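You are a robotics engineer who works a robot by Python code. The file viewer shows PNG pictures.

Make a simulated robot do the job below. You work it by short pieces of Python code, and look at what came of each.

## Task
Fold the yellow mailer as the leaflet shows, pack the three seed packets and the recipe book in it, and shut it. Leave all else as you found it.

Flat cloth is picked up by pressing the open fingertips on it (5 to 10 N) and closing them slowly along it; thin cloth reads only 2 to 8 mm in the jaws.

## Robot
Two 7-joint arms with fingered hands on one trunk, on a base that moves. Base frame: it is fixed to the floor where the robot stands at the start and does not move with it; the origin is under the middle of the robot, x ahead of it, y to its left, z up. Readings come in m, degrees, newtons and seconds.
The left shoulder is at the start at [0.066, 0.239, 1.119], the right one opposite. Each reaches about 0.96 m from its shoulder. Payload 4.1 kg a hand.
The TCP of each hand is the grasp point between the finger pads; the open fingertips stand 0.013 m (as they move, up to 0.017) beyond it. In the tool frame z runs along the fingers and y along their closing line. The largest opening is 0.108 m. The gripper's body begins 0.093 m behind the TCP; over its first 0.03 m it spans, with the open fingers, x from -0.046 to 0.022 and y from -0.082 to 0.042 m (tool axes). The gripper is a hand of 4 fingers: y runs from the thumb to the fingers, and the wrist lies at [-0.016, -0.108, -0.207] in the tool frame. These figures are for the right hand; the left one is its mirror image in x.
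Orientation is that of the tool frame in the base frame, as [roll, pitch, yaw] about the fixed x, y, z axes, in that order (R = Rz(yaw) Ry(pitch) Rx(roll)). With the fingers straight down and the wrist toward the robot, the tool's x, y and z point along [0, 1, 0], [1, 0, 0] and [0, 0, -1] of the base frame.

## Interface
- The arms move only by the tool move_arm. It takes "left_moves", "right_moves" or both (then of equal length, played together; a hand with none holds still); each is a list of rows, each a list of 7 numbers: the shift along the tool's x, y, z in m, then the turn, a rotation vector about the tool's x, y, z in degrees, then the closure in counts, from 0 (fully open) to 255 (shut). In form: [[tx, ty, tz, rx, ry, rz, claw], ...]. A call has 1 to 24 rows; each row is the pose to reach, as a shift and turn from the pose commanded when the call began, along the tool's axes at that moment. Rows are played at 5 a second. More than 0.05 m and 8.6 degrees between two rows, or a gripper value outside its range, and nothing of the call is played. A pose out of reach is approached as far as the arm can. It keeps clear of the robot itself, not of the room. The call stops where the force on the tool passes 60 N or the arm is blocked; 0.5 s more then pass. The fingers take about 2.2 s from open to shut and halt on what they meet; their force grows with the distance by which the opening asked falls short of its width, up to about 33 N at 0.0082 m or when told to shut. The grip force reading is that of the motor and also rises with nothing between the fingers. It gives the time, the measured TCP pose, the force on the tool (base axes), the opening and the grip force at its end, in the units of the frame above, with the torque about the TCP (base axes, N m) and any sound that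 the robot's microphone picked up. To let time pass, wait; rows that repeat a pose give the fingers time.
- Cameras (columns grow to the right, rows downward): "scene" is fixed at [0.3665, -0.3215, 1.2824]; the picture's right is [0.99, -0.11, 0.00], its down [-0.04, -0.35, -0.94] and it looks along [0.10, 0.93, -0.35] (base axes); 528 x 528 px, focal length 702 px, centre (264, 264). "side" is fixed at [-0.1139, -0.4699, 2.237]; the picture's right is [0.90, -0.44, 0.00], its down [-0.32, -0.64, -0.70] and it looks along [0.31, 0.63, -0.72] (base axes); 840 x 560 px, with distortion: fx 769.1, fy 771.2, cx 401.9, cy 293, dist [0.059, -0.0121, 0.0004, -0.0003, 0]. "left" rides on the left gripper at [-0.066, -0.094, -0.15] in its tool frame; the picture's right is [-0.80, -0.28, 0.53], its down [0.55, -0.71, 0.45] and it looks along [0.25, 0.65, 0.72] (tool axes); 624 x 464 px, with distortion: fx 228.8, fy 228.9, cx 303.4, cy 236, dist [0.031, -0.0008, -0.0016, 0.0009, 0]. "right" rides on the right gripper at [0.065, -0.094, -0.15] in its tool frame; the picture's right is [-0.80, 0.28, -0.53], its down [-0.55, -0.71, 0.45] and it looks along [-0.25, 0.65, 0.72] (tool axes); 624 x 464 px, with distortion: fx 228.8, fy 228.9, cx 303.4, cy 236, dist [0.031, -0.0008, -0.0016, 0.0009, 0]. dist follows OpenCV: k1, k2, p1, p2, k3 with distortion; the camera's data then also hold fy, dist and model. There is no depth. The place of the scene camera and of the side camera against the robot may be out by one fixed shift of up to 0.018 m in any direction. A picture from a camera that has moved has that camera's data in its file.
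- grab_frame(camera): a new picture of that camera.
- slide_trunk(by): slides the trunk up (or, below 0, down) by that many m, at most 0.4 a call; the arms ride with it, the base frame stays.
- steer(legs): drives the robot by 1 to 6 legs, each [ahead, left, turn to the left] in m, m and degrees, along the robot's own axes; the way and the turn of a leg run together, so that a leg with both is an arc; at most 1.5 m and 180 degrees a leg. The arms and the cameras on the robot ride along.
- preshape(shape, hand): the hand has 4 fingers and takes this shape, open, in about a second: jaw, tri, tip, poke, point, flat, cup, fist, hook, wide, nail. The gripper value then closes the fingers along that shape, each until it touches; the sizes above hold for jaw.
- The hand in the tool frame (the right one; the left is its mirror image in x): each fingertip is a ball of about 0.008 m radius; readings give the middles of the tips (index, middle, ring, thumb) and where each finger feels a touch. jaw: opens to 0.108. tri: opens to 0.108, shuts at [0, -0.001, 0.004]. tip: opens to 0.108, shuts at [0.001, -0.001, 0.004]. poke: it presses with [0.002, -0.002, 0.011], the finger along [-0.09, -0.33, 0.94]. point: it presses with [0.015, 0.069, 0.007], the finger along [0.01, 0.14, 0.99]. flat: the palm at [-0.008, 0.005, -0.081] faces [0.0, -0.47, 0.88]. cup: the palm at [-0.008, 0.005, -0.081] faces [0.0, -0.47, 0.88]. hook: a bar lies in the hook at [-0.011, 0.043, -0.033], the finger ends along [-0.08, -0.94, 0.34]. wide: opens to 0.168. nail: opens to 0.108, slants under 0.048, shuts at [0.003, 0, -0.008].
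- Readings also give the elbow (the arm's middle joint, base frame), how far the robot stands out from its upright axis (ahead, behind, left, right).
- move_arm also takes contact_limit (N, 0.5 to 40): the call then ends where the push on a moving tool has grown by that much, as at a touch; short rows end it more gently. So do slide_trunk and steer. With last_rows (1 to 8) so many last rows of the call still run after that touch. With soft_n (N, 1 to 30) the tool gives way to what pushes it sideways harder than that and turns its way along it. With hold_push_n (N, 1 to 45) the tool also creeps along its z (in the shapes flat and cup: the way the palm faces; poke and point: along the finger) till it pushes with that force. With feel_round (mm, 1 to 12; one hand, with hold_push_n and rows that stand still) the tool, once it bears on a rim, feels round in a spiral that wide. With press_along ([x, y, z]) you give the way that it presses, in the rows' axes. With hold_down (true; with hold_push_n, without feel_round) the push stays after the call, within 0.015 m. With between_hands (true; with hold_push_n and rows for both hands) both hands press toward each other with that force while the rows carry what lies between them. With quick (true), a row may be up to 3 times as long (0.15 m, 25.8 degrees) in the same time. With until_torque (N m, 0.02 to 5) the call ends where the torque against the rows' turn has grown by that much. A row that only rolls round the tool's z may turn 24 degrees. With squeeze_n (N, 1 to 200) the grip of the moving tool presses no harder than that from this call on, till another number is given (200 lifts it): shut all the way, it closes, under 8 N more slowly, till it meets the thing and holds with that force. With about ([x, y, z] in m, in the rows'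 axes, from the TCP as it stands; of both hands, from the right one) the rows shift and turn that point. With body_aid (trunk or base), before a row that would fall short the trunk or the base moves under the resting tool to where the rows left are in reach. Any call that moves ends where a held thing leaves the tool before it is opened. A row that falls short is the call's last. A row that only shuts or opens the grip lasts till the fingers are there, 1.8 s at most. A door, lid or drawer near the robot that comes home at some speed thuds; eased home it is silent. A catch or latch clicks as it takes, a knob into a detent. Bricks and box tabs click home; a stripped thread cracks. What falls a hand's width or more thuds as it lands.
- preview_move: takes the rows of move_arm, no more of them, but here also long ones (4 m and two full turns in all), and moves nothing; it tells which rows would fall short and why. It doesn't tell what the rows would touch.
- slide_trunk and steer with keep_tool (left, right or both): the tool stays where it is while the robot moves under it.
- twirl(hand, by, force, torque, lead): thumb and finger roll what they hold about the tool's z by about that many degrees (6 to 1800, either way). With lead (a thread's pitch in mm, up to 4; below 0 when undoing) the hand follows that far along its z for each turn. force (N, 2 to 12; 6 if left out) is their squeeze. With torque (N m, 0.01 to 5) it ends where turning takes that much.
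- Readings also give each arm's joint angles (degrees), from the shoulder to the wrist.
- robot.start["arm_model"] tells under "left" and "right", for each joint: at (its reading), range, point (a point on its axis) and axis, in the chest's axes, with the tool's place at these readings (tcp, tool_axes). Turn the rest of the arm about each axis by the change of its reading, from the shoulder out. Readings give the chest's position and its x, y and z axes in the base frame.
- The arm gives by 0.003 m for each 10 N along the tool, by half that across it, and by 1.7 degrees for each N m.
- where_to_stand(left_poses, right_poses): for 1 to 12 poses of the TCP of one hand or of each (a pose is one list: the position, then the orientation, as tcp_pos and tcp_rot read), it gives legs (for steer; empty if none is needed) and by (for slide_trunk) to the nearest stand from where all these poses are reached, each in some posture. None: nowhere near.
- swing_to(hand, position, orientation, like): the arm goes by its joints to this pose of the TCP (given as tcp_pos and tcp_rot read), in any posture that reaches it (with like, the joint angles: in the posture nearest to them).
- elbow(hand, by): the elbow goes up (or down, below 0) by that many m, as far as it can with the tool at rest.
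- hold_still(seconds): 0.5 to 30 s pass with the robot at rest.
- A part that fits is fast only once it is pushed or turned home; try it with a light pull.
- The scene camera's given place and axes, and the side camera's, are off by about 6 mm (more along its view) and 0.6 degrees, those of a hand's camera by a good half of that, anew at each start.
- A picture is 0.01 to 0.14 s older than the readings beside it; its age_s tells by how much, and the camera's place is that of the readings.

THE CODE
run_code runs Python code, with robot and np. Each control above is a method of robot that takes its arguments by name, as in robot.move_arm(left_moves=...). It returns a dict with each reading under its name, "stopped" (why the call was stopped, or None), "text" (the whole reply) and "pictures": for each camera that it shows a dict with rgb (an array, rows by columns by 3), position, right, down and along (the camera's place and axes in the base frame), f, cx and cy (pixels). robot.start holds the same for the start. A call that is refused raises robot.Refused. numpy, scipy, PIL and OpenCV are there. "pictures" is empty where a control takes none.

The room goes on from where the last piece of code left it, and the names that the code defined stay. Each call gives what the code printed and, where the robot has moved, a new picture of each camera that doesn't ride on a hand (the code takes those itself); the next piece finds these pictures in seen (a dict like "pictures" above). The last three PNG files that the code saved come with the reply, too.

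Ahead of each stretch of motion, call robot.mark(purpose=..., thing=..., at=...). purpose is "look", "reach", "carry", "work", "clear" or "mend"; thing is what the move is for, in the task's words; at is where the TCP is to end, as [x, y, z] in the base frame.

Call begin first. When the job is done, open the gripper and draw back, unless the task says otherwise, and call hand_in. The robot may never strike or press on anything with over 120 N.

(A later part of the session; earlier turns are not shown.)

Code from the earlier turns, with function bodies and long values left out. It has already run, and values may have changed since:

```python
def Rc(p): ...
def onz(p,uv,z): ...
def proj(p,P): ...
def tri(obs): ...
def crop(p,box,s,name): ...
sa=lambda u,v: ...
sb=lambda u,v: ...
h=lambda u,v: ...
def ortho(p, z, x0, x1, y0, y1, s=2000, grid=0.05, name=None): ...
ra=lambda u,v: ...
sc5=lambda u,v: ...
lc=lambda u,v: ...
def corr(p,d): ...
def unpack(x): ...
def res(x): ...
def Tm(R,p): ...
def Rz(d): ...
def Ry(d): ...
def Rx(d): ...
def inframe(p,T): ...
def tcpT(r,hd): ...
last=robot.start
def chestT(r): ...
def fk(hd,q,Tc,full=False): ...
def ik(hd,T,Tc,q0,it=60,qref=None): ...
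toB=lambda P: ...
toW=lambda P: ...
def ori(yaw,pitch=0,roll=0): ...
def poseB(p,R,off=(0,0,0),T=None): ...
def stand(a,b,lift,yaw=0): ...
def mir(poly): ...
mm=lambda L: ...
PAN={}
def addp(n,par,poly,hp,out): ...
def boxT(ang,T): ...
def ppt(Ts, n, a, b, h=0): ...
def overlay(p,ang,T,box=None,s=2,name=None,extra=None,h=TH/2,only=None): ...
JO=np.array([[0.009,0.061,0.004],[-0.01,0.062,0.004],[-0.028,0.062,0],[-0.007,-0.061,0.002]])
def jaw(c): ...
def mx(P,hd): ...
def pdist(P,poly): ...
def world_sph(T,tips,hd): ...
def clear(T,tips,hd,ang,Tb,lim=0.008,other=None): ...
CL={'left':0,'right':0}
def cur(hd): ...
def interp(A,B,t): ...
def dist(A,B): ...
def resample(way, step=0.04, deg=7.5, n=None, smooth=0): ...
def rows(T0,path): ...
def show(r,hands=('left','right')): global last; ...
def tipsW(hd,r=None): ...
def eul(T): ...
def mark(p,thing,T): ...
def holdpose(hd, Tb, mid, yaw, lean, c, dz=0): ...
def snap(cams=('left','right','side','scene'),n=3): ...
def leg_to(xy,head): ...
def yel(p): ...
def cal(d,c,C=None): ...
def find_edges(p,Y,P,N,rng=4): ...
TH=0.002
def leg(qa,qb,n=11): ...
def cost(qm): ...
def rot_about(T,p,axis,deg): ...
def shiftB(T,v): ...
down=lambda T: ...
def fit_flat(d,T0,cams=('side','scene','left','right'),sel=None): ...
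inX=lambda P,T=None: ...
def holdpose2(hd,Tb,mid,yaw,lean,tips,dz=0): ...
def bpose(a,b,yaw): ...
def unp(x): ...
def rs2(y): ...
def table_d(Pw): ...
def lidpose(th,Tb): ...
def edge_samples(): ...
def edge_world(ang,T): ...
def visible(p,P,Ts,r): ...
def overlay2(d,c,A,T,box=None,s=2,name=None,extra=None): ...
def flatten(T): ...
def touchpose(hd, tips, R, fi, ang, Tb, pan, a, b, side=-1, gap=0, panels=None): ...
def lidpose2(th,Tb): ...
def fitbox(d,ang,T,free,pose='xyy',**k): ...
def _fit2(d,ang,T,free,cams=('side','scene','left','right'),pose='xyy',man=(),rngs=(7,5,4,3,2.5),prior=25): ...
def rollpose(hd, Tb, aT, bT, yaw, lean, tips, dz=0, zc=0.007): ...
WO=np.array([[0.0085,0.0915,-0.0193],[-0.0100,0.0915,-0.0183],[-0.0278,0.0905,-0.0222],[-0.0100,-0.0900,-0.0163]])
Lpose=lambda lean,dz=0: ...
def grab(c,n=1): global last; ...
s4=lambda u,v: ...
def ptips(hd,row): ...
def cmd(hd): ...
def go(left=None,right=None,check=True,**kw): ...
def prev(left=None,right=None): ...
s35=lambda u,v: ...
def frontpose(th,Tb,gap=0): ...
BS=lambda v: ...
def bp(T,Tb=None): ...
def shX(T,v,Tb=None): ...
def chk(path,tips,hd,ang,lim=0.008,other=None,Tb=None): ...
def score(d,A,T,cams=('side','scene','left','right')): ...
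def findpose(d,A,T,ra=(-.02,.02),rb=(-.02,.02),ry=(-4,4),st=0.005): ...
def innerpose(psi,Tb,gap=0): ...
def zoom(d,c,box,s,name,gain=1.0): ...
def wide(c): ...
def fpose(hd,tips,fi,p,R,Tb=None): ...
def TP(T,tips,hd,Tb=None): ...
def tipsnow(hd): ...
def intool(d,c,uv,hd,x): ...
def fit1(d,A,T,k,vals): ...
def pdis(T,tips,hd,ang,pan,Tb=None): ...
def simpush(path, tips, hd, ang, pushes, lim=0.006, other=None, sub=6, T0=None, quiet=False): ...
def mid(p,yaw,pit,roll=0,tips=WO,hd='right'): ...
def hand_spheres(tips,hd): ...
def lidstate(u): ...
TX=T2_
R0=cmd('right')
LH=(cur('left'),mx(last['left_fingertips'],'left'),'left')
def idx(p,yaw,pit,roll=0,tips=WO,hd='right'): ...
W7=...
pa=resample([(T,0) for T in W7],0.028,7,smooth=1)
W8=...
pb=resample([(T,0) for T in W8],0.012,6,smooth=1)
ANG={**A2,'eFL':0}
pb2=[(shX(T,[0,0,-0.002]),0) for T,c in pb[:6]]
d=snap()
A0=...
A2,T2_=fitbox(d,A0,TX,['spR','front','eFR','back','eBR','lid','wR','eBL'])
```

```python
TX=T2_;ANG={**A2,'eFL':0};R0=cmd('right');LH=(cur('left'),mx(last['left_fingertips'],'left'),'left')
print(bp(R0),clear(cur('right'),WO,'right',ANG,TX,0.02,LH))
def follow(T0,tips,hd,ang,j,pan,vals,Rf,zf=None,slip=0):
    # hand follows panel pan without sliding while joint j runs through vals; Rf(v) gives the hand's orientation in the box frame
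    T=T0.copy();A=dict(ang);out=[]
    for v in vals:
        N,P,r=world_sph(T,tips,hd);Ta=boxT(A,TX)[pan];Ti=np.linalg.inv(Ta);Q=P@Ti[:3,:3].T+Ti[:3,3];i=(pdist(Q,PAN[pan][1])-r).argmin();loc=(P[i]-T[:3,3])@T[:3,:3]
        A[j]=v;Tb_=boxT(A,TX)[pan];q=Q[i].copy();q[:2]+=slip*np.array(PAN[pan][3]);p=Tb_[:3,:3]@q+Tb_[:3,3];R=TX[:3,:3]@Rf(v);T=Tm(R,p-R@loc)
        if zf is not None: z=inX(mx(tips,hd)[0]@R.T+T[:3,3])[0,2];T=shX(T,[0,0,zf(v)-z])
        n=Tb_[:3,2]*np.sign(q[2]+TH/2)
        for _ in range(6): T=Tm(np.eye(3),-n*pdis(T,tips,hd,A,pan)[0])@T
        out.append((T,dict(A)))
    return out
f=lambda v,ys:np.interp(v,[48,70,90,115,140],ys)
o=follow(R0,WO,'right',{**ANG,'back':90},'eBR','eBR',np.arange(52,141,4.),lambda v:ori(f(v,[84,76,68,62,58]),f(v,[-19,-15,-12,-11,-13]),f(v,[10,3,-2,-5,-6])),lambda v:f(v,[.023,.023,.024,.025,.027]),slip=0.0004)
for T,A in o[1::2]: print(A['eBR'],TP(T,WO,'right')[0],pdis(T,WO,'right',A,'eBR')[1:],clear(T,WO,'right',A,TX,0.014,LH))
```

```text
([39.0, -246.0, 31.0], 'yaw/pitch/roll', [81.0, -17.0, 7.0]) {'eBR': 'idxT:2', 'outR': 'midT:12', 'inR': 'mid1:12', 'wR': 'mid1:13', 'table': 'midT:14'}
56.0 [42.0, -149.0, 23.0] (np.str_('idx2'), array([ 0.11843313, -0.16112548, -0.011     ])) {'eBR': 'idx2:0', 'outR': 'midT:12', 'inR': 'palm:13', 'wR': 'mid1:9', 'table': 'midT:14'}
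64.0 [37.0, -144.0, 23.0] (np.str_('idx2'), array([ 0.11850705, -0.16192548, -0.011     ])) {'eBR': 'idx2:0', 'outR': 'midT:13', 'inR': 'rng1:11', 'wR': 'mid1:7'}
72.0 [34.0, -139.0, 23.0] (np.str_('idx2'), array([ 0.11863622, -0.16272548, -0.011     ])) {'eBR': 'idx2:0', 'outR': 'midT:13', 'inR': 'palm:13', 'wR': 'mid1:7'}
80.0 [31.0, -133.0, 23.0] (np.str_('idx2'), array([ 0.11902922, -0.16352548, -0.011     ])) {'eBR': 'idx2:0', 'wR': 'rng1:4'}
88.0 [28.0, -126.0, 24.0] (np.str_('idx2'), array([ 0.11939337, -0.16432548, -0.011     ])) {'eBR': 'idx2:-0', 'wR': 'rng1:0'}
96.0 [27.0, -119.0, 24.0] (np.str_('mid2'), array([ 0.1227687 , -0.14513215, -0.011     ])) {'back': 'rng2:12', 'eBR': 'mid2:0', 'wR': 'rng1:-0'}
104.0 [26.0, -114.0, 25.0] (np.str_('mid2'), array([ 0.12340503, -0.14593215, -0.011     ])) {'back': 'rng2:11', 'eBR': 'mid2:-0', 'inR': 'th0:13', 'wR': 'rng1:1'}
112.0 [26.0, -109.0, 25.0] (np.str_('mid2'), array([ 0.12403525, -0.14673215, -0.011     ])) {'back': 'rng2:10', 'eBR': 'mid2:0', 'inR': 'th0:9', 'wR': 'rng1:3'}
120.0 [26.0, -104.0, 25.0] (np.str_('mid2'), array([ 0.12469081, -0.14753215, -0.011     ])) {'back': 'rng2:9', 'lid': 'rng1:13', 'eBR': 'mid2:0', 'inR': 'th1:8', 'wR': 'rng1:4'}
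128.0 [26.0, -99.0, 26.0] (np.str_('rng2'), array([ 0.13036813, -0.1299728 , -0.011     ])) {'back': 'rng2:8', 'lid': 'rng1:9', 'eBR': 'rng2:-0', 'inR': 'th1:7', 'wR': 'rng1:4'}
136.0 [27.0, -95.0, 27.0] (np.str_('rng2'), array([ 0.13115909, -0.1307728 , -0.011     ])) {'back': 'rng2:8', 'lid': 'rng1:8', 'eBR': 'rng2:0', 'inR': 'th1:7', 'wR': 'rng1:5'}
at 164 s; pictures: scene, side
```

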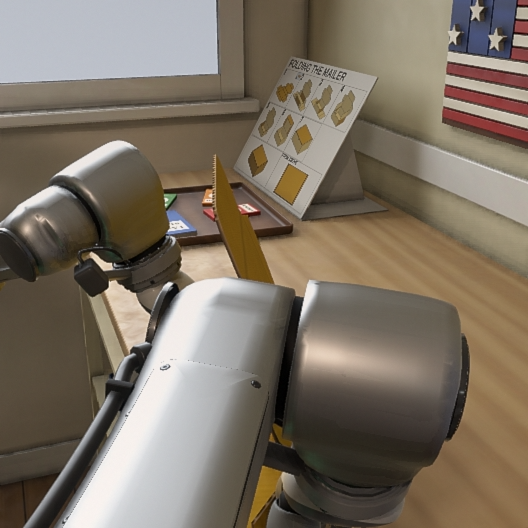

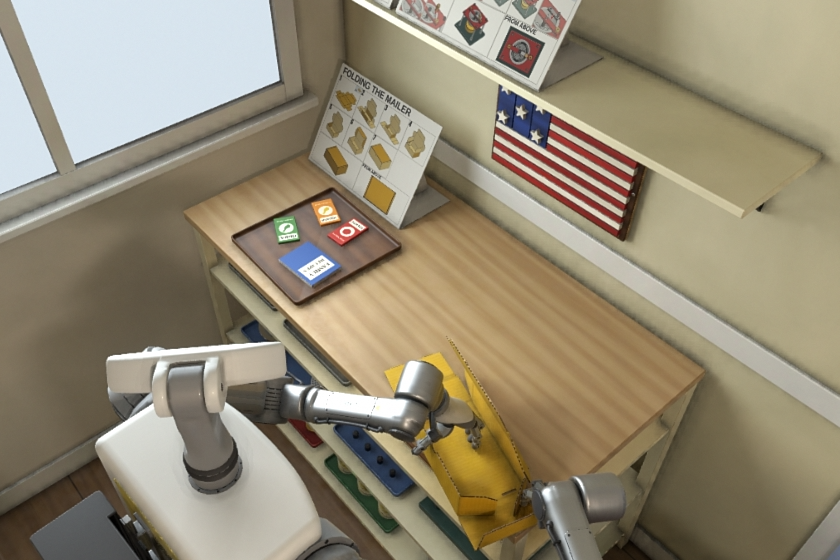

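```python
W8=[R0]+[idx(*a) for a in(((34,-150,22),77,-14,1),((22,-140,23),72,-11,-3),((12,-124,25),68,-10,-5),((4,-104,27),66,-11,-5),((2,-88,29),66,-13,-4),((5,-76,30),66,-15,-3))]
pb=resample([(T,0) for T in W8],0.011,5,smooth=1)
pb+=[(idx(p,66,pt,-4),0) for p,pt in(((1,-88,30),-13),((1,-104,30),-12),((5,-122,33),-11),((10,-140,42),-11),((8,-156,56),-11))]
A_=simpush(pb,WO,'right',ANG,{'eBR':('eBR',1)},0.014,LH,T0=R0);prev(right=pb)
```

```text
0 [58.0, -155.0, 20.0] {'eBR': 55} {'eBR': ('idx2', [119, 164])} {'outR': 'midT:12', 'inR': 'rng1:8', 'wR': 'mid1:9'}
1 [51.0, -153.0, 21.0] {'eBR': 62} {'eBR': ('idx2', [119, 168])} {'outR': 'midT:13', 'inR': 'rng1:8', 'wR': 'mid1:10'}
2 [45.0, -149.0, 22.0] {'eBR': 69} {'eBR': ('idx2', [120, 171])} {'outR': 'midT:14', 'inR': 'rng1:10', 'wR': 'rng1:11'}
3 [39.0, -144.0, 23.0] {'eBR': 76} {'eBR': ('idx2', [120, 174])} {'eFR': 'idx2:13', 'inR': 'palm:13', 'wR': 'rng1:8'}
4 [34.0, -138.0, 24.0] {'eBR': 83} {'eBR': ('idx2', [121, 177])} {'eFR': 'idx2:8', 'wR': 'rng1:7'}
5 [30.0, -130.0, 26.0] {'eBR': 91} {'eBR': ('idx2', [123, 180])} {'eFR': 'idx2:8', 'wR': 'rng1:9'}
6 [26.0, -122.0, 27.0] {'eBR': 100} {'eBR': ('mid2', [127, 163])} {'eFR': 'idx1:12', 'inR': 'th0:14', 'wR': 'rng1:14'}
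7 [22.0, -113.0, 27.0] {'eBR': 109} {'eBR': ('mid2', [128, 166])} {'eFR': 'idx1:14', 'inR': 'th1:11'}
8 [20.0, -103.0, 28.0] {'eBR': 118} {'eBR': ('mid2', [129, 170])} {'inR': 'th1:9'}
9 [20.0, -93.0, 29.0] {'eBR': 130} {'eBR': ('rng2', [134, 155])} {'inR': 'th2:9'}
10 [22.0, -84.0, 30.0] {'eBR': 142} {'eBR': ('rng2', [134, 159])} {'inR': 'th2:7', 'wR': 'palm:11'}
11 [18.0, -95.0, 30.0] {'eBR': 142} {} {'eBR': 'rng2:12', 'inR': 'th1:10'}
12 [18.0, -111.0, 30.0] {'eBR': 142} {} {}
13 [22.0, -129.0, 33.0] {'eBR': 142} {} {'eFR': 'idx2:9', 'wR': 'rng1:13'}
14 [27.0, -147.0, 42.0] {'eBR': 142} {} {'eFR': 'idxT:5', 'wR': 'rng1:4'}
15 [25.0, -163.0, 56.0] {'eBR': 142} {} {'eFR': 'idxT:11', 'wR': 'rng1:4'}
every row is in reach
at 164 s; pictures: scene, side
```

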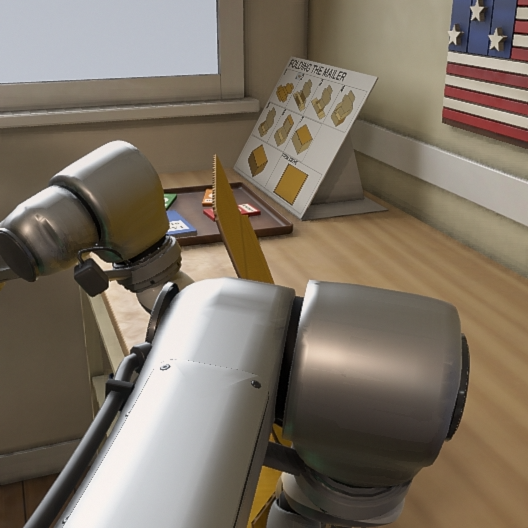

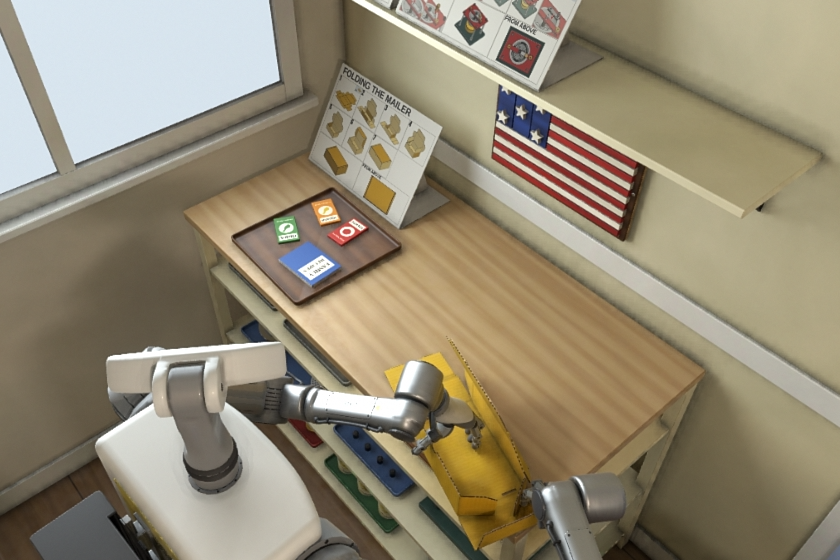

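```python
mark('work','mailer: fold the right back ear in',pb[10][0])
r=go(right=pb[:11],contact_limit=6)
d=snap();A0={**ANG,'back':85,'eBR':130}
for k,v in(('back',np.arange(60,100,1.5)),('lid',np.arange(0,30,1.5)),('eBR',np.arange(60,160,3.))): A0=fit1(d,A0,TX,k,v)
A2,T2_=fitbox(d,A0,TX,['spR','front','eFR','back','eBR','lid','wR'])
overlay2(d,'right',A2,T2_,None,2,'a.png');overlay2(d,'left',A2,T2_,None,2,'b.png');print(inX(tipsW('right'),T2_)*1000)
```

```text
t 169.7 stopped: None {'left_still pressing with': 17, "right joints allow a turn about the tool's z of": [60.0, -170.0], 'stops so far': '1, the hardest at 62 N'}
  left B [-144.4  -83.1   25.8] F [-0.   0.6 17. ] M [-0.21 -1.05 -0.02] w 0.1166 g 0.0 q [ 32  18 -50 113  22 -98  45] elb [-0.37  0.21  0.12] {'left_touch': [None, [0.0097, 0.0685, 0.0105], None, [0.0028, -0.0479, -0.0349]]}
  right B [-192.9 -259.1   35.8] F [-0.5 -0.8  1. ] M [ 0.04 -0.02 -0.03] w 0.1676 g 0.2 q [ 31  48 -53 131  42 -82  27] elb [-0.4  -0.59  0.21] {'right_touch': [None, None, [-0.0318, 0.0968, -0.0418], None]}
box [-112.3 -113.4    0. ] rpy [  0.    0.  -19.8] {'spR': (79.5, 2), 'front': (90.1, 58), 'eFR': (68.6, 61), 'back': (84.4, 0), 'eBR': (132.4, 26), 'lid': (19.2, 0), 'wR': (12.5, 42)} res 0.6
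[[   1.88851525  -75.66666811   30.35757001]
 [  19.69042554  -82.24090524   31.72555988]
 [  35.7934091   -88.21868737   34.8957399 ]
 [ -51.19631585 -244.20277854   74.6963813 ]]
at 170 s; pictures: scene, side, a.png, b.png
```

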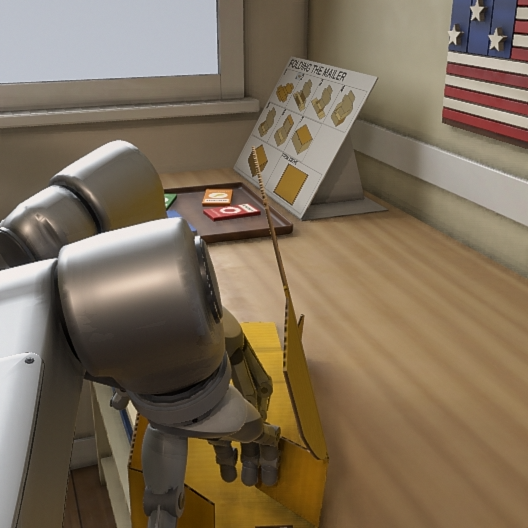

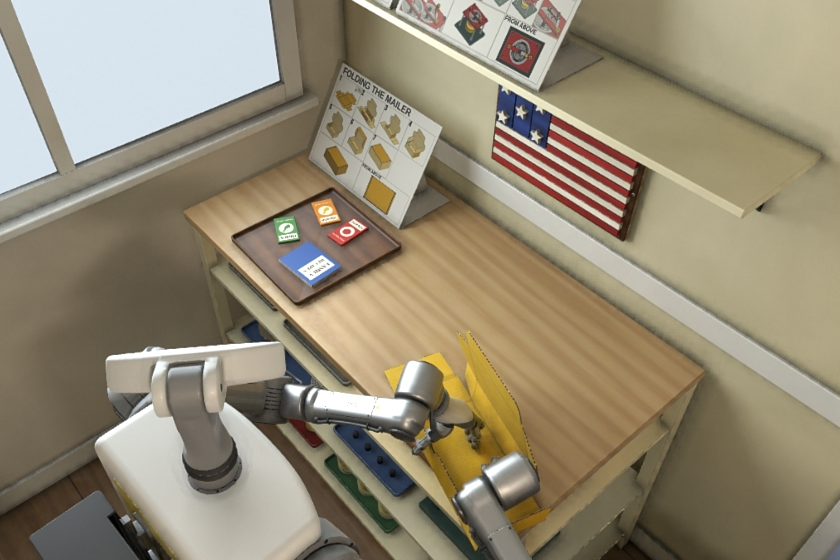

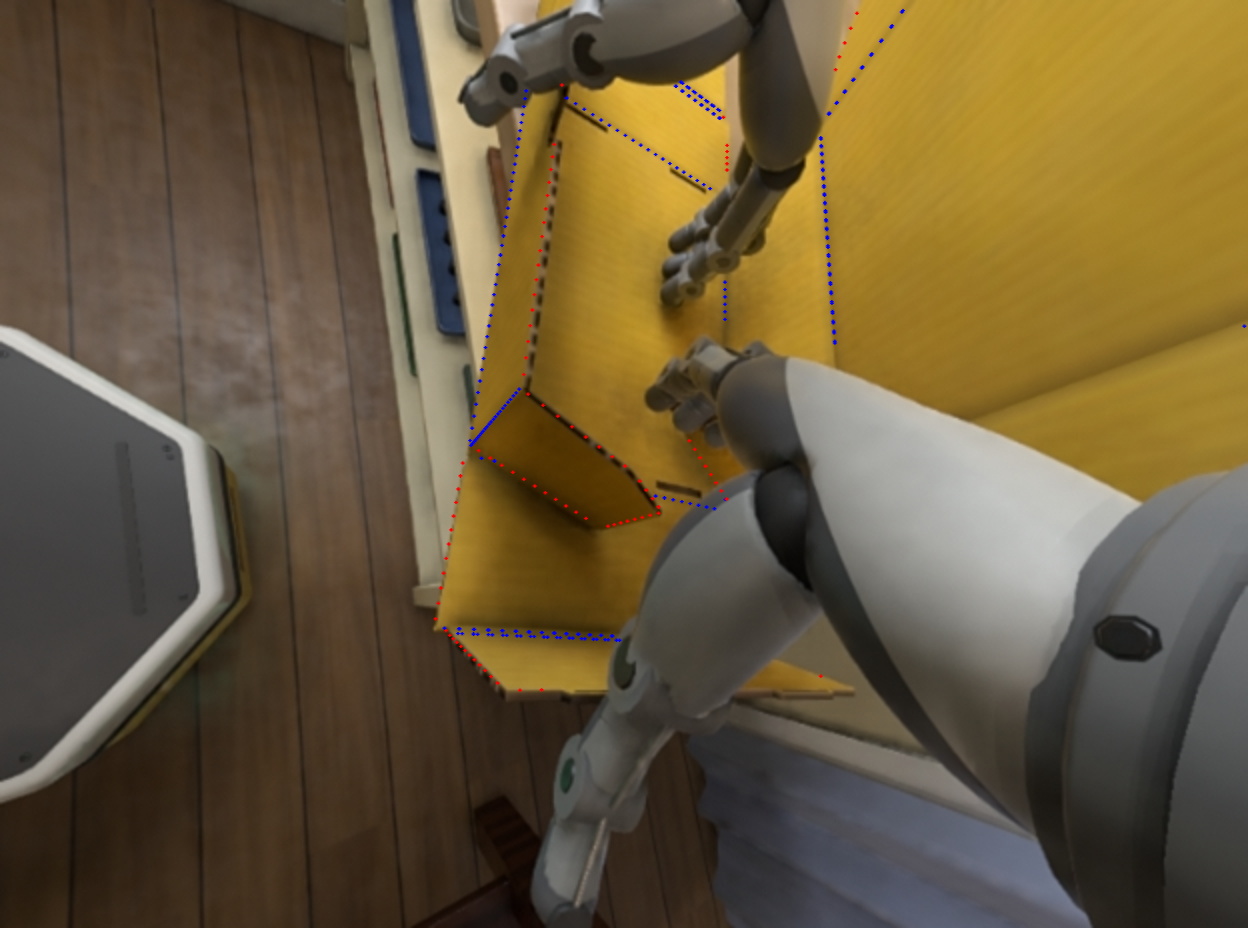

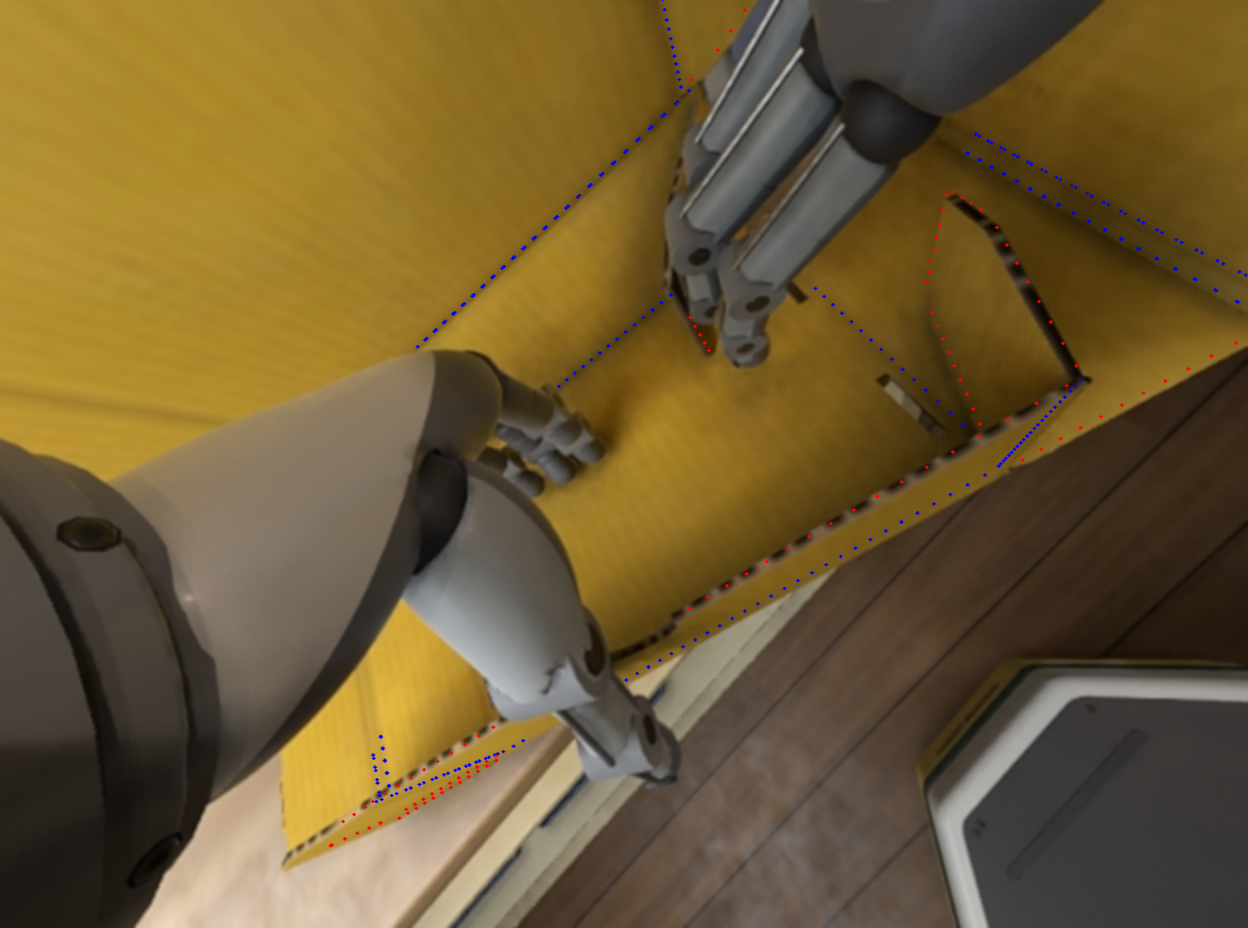

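```python
TX=T2_;ANG={**A2,'eFL':0};R0=cmd('right');LH=(cur('left'),mx(last['left_fingertips'],'left'),'left')
pb=[(idx(p,yw,pt,rl),0) for p,yw,pt,rl in(((6,-69,31),66,-16,-3),((11,-63,32),66,-18,-3),((6,-74,31),66,-16,-3),((2,-90,30),66,-13,-4),((2,-106,31),66,-12,-4),((7,-123,34),66,-11,-4),((10,-140,42),67,-10,-4),((4,-153,62),70,-8,-4),((-12,-156,88),74,-4,-2),((-30,-150,112),80,0,0),((-42,-138,128),85,4,0))]
A_=simpush(pb,WO,'right',ANG,{'eBR':('eBR',1)},0.012,LH,T0=R0)
for T,c in pb[6:]: print(clear(T,WO,'right',{**ANG,'eBR':70},TX,0.012,LH))
print(clear(pb[-1][0],JO,'right',{**ANG,'eBR':70},TX,0.03,LH))
mark('work','mailer: fold the right back ear in',pb[-1][0])
r=go(right=pb)
d=snap();A0={**ANG,'eBR':70}
for k,v in(('back',np.arange(60,100,1.5)),('lid',np.arange(0,30,1.5)),('eBR',np.arange(30,110,3.))): A0=fit1(d,A0,TX,k,v)
A2,T2_=fitbox(d,A0,TX,['spR','front','eFR','back','eBR','lid','wR'])
overlay2(d,'right',A2,T2_,None,2,'a.png');overlay2(d,'left',A2,T2_,None,2,'b.png');
```

```text
0 [23.0, -77.0, 31.0] {'eBR': 142} {'eBR': ('rng2', [130, 168])} {'inR': 'th2:7'}
1 [28.0, -71.0, 32.0] {'eBR': 150} {'eBR': ('rng2', [131, 169])} {'inR': 'th2:9'}
2 [23.0, -82.0, 31.0] {'eBR': 150} {} {'eBR': 'rng2:11', 'inR': 'th2:9'}
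3 [19.0, -97.0, 30.0] {'eBR': 150} {} {'inR': 'th1:11'}
4 [19.0, -113.0, 31.0] {'eBR': 150} {} {}
5 [24.0, -130.0, 34.0] {'eBR': 150} {} {'eFR': 'idx2:9'}
6 [27.0, -147.0, 42.0] {'eBR': 150} {} {'eFR': 'idxT:7'}
7 [21.0, -159.0, 62.0] {'eBR': 150} {} {'eFR': 'idxT:9'}
8 [6.0, -161.0, 88.0] {'eBR': 150} {} {}
9 [-12.0, -153.0, 111.0] {'eBR': 150} {} {}
10 [-24.0, -140.0, 127.0] {'eBR': 150} {} {}
{'eBR': 'idxT:-8', 'eFR': 'idxT:7'}
{'eBR': 'idxT:7', 'eFR': 'idxT:9'}
{}
{}
{}
{}
t 172.4 stopped: None {'left_still pressing with': 17, "right joints allow a turn about the tool's z of": [10.0, -220.0], 'stops so far': '1, the hardest at 62 N'}
  left B [-144.5  -83.1   25.6] F [-0.6  0.4 16.4] M [-0.2  -0.98  0.  ] w 0.1166 g 0.0 q [ 32  18 -50 113  22 -98  44] elb [-0.37  0.21  0.13] {'left_touch': [None, [0.0087, 0.0674, 0.0108], None, [0.0034, -0.0478, -0.0345]]}
  right B [-230.  -313.3  102.7] F [-0.7 -0.1  0.4] M [ 0.01 -0.01 -0.02] w 0.1675 g 0.2 q [ 20  72 -39 141  64 -50   0] elb [-0.49 -0.69  0.31] {}
box [-111.8 -112.1    0. ] rpy [  0.   0. -20.] {'spR': (78.4, 3), 'front': (90.6, 65), 'eFR': (69.3, 80), 'back': (78.3, 0), 'eBR': (73.9, 75), 'lid': (18.6, 0), 'wR': (11.8, 69)} res 0.41
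at 172 s; pictures: scene, side, a.png, b.png
```

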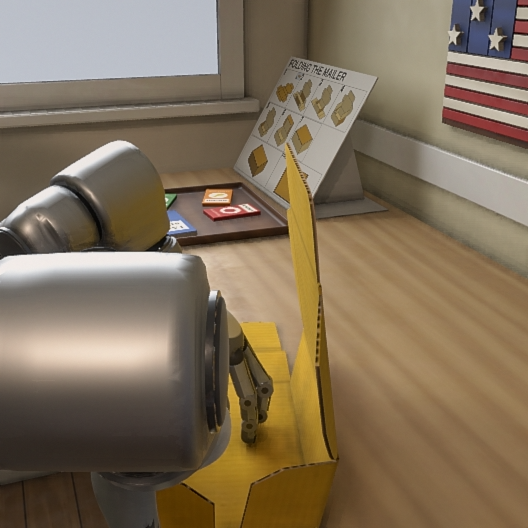

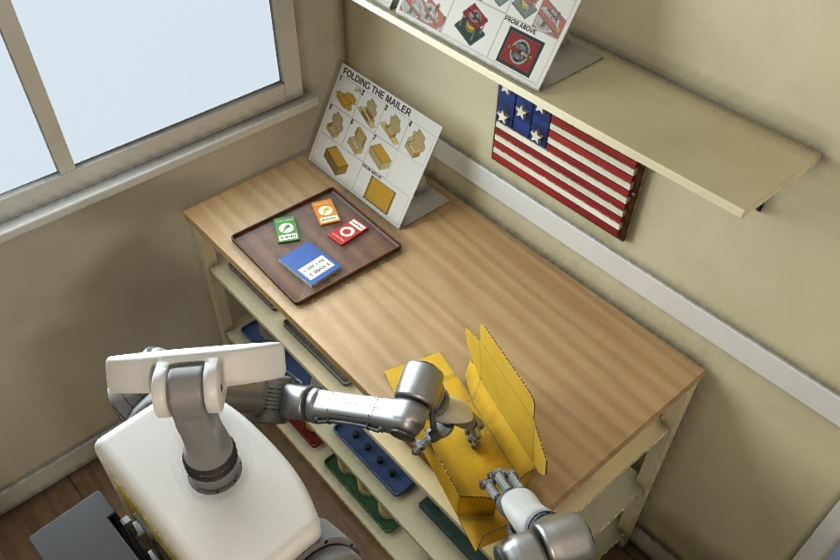

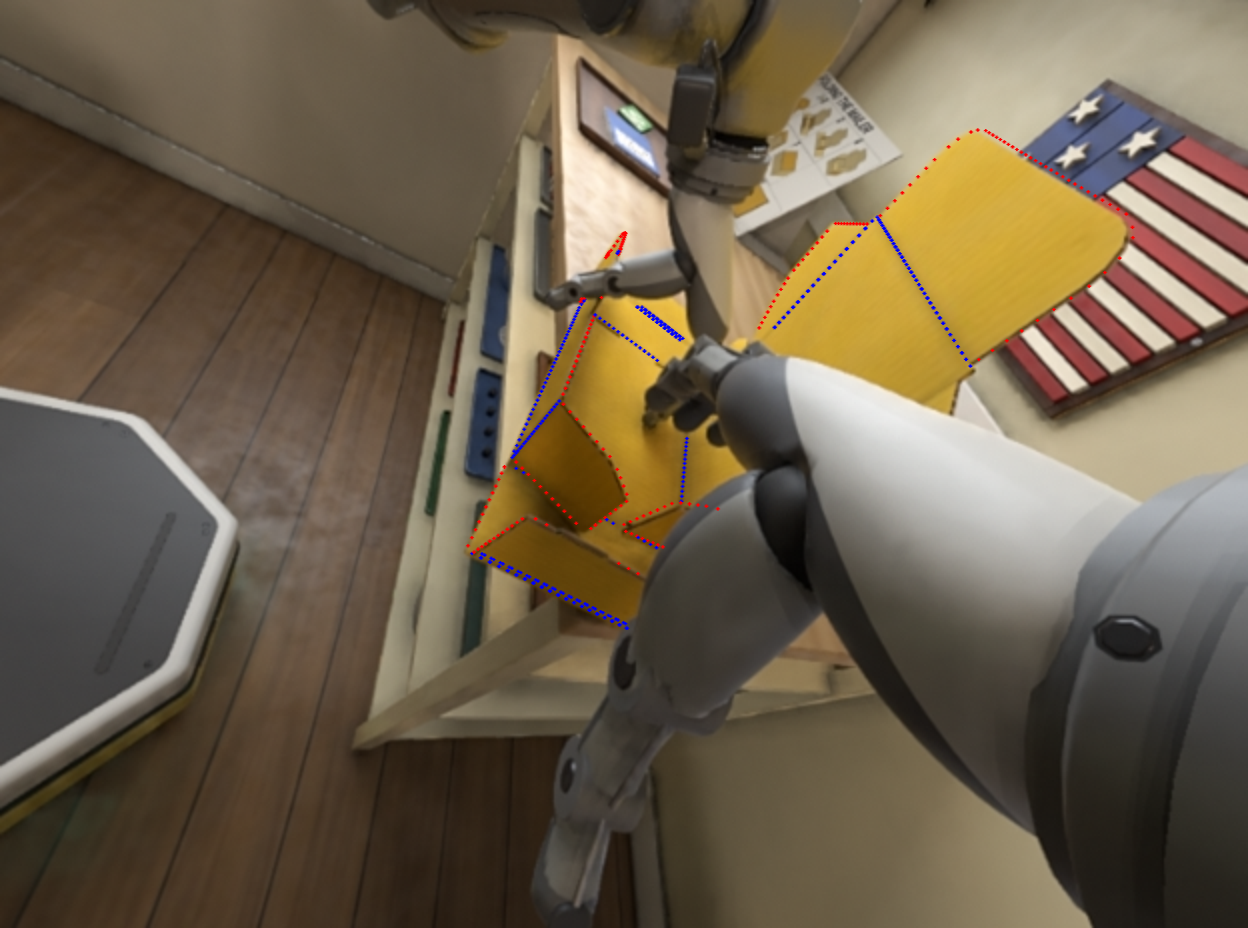

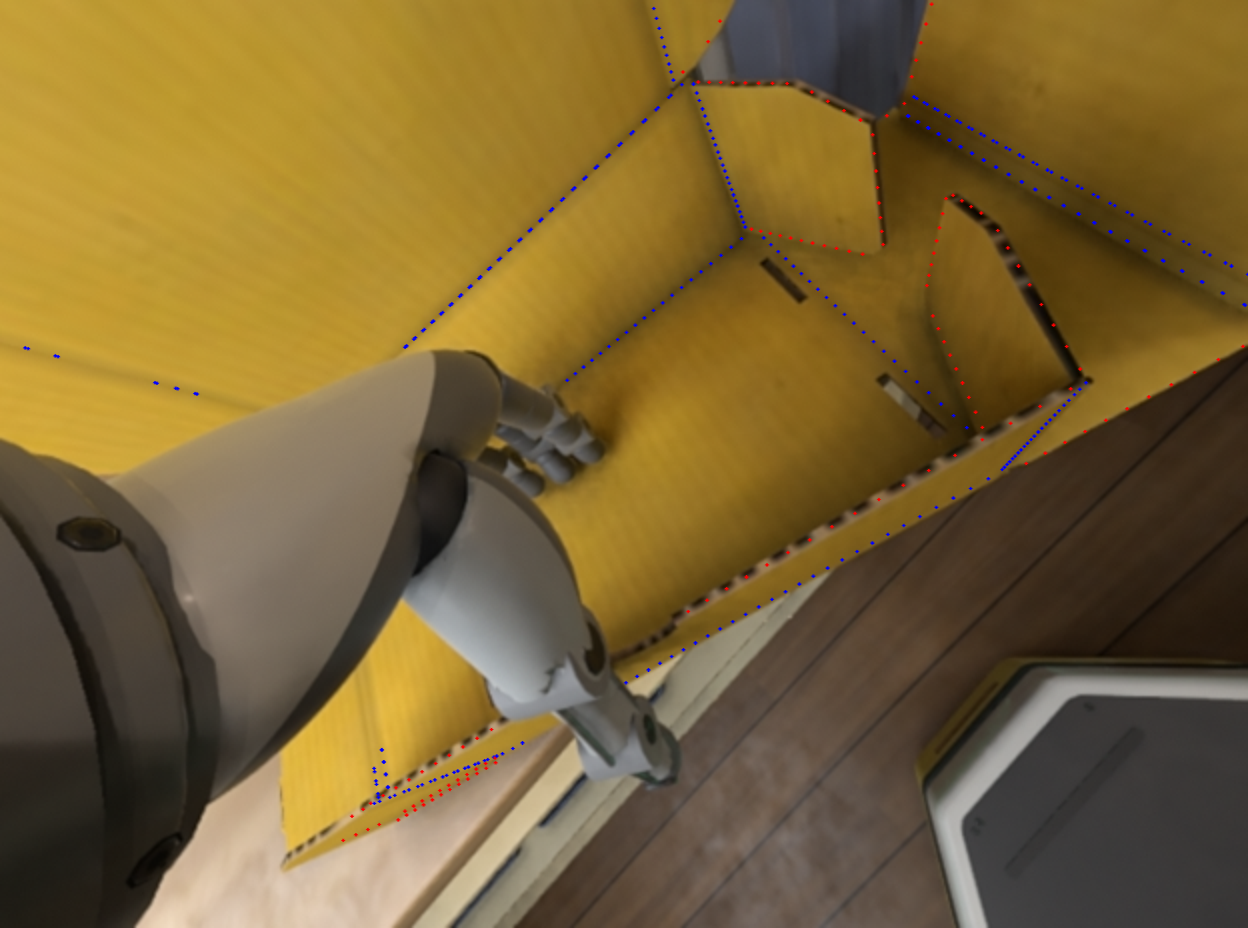

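```python
TX=T2_;ANG={**A2,'eFL':0};R0=cmd('right');LH=(cur('left'),mx(last['left_fingertips'],'left'),'left')
def thb(p,yaw,pit,c=0,roll=0,hd='right'): return (fpose(hd,jaw(c),3,np.array(p)/1000,ori(yaw,pit,roll)),c)
def onwall(th,r,off=9.3,sg=-1):  # thumb centre outside the outer wall at angle th, radius r (mm)
    t=np.radians(th);return (sg*(118.3+r*np.cos(t)+off*np.sin(t)),-1+r*np.sin(t)-off*np.cos(t))
aT=-32
tab=[(0,68,10,56,0),(8,68,9.5,56,0),(18,67,9.3,55,0),(30,66,9.3,53,0),(42,64,9.3,50,0),(54,62,9.3,47,10),(66,60,9.3,44,25),(78,58,9.3,41,45),(89,56,9.3,38,70)]
for th,r_,off,pt,c in tab:
    T,_=thb((aT,*onwall(th,r_,off)),90,pt,c);A={**ANG,'outR':th,'eFR':max(70,60+th/3),'eBR':max(74,60+th/3),'front':82}
    print(th,TP(T,jaw(c),'right')[1],TP(T,jaw(c),'right')[3],clear(T,jaw(c),'right',A,TX,0.016,LH),'| wing-flap',round(1000*min(pdist((np.c_[np.array([ppt(boxT(A,np.eye(4)),'inR',a,b) for a,b in((.071,-.2695),(.072,-.25),(.073,-.23))]),np.ones(3)]@np.linalg.inv(boxT(A,np.eye(4))['wR']).T)[:,:3],PAN['wR'][1]))))
pa=[thb((aT,*onwall(th,r_,off)),90,pt,c) for th,r_,off,pt,c in tab]
prev(right=[(T,0) for T,c in [thb((aT,-260,70),88,25),thb((aT,-225,10),90,48)]+pa])
```

```text
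0 [-29.0, -116.0, 90.0] [-32.0, -186.0, -11.0] {'eFR': 'idxT:12', 'outR': 'th3:-3', 'spR': 'th3:-3', 'inR': 'th3:2'} | wing-flap 57
8 [-29.0, -117.0, 100.0] [-32.0, -187.0, -1.0] {'outR': 'th3:-3', 'spR': 'th3:-3', 'inR': 'th3:4'} | wing-flap 42
18 [-29.0, -113.0, 110.0] [-32.0, -185.0, 11.0] {'outR': 'th3:-2', 'spR': 'th3:-2', 'inR': 'th3:5'} | wing-flap 22
30 [-29.0, -104.0, 121.0] [-32.0, -180.0, 24.0] {'outR': 'th3:-0', 'spR': 'th3:-0', 'inR': 'th3:7'} | wing-flap 5
42 [-29.0, -91.0, 128.0] [-32.0, -172.0, 35.0] {'outR': 'th3:0', 'spR': 'th3:1', 'inR': 'th3:8'} | wing-flap 8
54 [-29.0, -80.0, 129.0] [-32.0, -162.0, 44.0] {'outR': 'th3:0', 'spR': 'th3:3', 'inR': 'th3:10'} | wing-flap 9
66 [-28.0, -69.0, 127.0] [-32.0, -151.0, 50.0] {'outR': 'th3:0', 'spR': 'th3:5', 'inR': 'th3:12'} | wing-flap 13
78 [-28.0, -60.0, 121.0] [-32.0, -139.0, 54.0] {'eFR': 'th3:12', 'outR': 'th3:0', 'spR': 'th3:8', 'inR': 'idxT:13'} | wing-flap 18
89 [-27.0, -54.0, 111.0] [-32.0, -129.0, 55.0] {'eFR': 'th3:4', 'outR': 'th3:0', 'spR': 'th3:10'} | wing-flap 30
every row is in reach
at 172 s; pictures: scene, side
```

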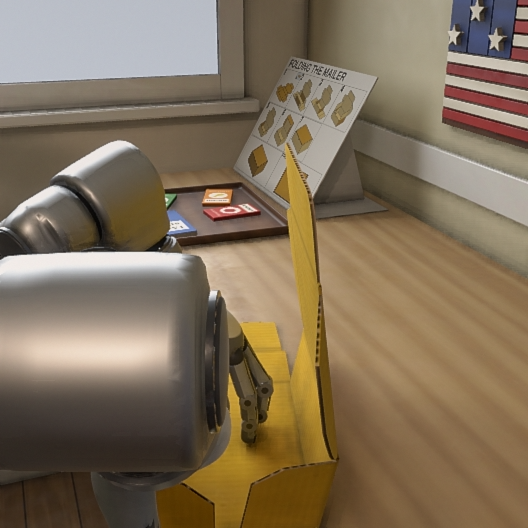

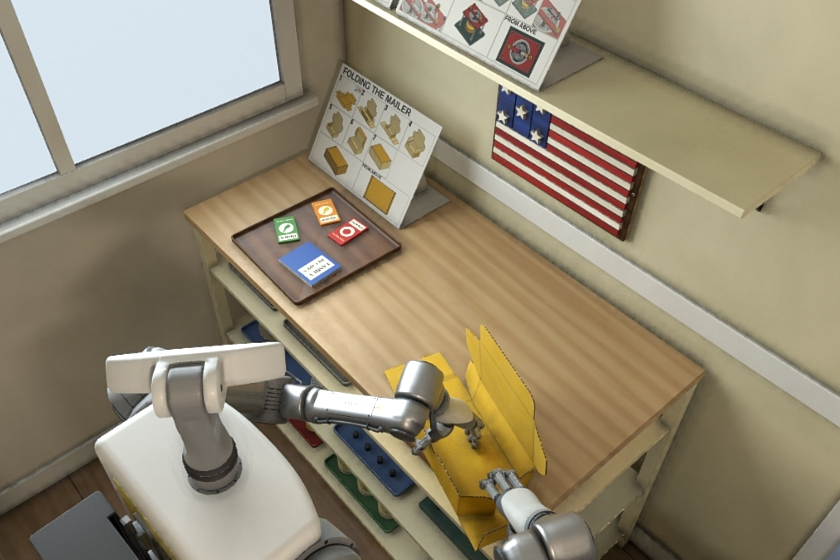

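```python
H0=cmd('left');yh=inX(H0[:3,3]+H0[:3,1])[0]-inX(H0[:3,3])[0];yh[2]=0;yh/=np.linalg.norm(yh)
pl=[(shX(H0,-yh*0.0062*t+[0,0,-0.0015*t]),80-19*min(1,t*1.15)) for t in (.25,.5,.75,1,1,1,1)]
mark('work','mailer: hold the base',pl[-1][0])
r=go(left=pl,hold_push_n=21,hold_down=True,press_along=down(H0))
r=show(robot.preshape(shape='jaw',hand='right'));CL['right']=0
print(last['left_fingertips'],last['right_fingertips'],inX(tipsW('left'))*1000)
d=snap();A0=fit1(d,ANG,TX,'front',np.arange(70,95,1.5))
A2,T2_=fitbox(d,A0,TX,['spR','front','eFR','back','eBR','lid','wR'])
overlay2(d,'right',A2,T2_,None,2,'a.png');overlay2(d,'left',A2,T2_,None,2,'b.png');
```

```text
t 174.3 stopped: None {'left_mean force': [-2.11, 0.03, 19.79], 'left_still pressing with': 21, 'right_mean force': [-0.35, 0.2, -0.08], "left joints allow a turn about the tool's z of": [230.0, -30.0], 'stops so far': '1, the hardest at 62 N'}
  left B [-149.1  -81.3   21.5] F [-0.1  1.1 20.9] M [-0.37 -1.03  0.03] w 0.1284 g 2.6 q [ 31  18 -50 114  21 -98  45] elb [-0.38  0.22  0.12] {'left_touch': [[-0.0129, 0.0756, 0.0034], [0.01, 0.073, 0.0055], None, [0.0031, -0.05, -0.0388]]}
  right B [-228.4 -314.3  102.2] F [0.5 0.  0.4] M [-0.01  0.    0.03] w 0.1675 g 0.1 q [ 20  72 -39 141  65 -50   0] elb [-0.49 -0.69  0.31] {}
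t 175.2 stopped: None {'left_still pressing with': 21, 'stops so far': '1, the hardest at 62 N'}
  left B [-149.3  -81.2   21.4] F [-2.4  0.1 20.7] M [-0.4  -1.1  -0.01] w 0.1271 g 2.6 q [ 31  18 -50 114  21 -98  45] elb [-0.38  0.22  0.12] {'left_touch': [[-0.0123, 0.0759, 0.0044], [0.0092, 0.0726, 0.0049], None, [0.0033, -0.0496, -0.0382]]}
  right B [-228.4 -314.4  102.2] F [-0.6 -1.  -0.8] M [ 0.02 -0.02  0.05] w 0.1067 g 0.1 q [ 20  72 -39 141  65 -50   0] elb [-0.49 -0.69  0.31] {}
[[-0.0092, 0.0707, -0.0021], [0.01, 0.0707, -0.003], [0.0273, 0.0661, -0.0012], [0.0082, -0.0677, -0.0025]] [[0.0087, 0.0616, 0.0028], [-0.0101, 0.0652, 0.0032], [-0.0276, 0.0649, -0.0012], [-0.0079, -0.0623, 0.0019]] [[  23.30175505    5.83132336    7.03355799]
 [  23.86634315   25.01757144    8.04307515]
 [  19.29627722   42.40970232    7.47891142]
 [-110.8960063    25.4971095    39.61726102]]
box [-111.7 -112.5    0. ] rpy [  0.    0.  -19.9] {'spR': (79.3, 3), 'front': (83.2, 43), 'eFR': (68.7, 76), 'back': (78.5, 0), 'eBR': (72.9, 71), 'lid': (18.4, 0), 'wR': (11.9, 68)} res 0.38
at 175 s; pictures: scene, side, a.png, b.png
```

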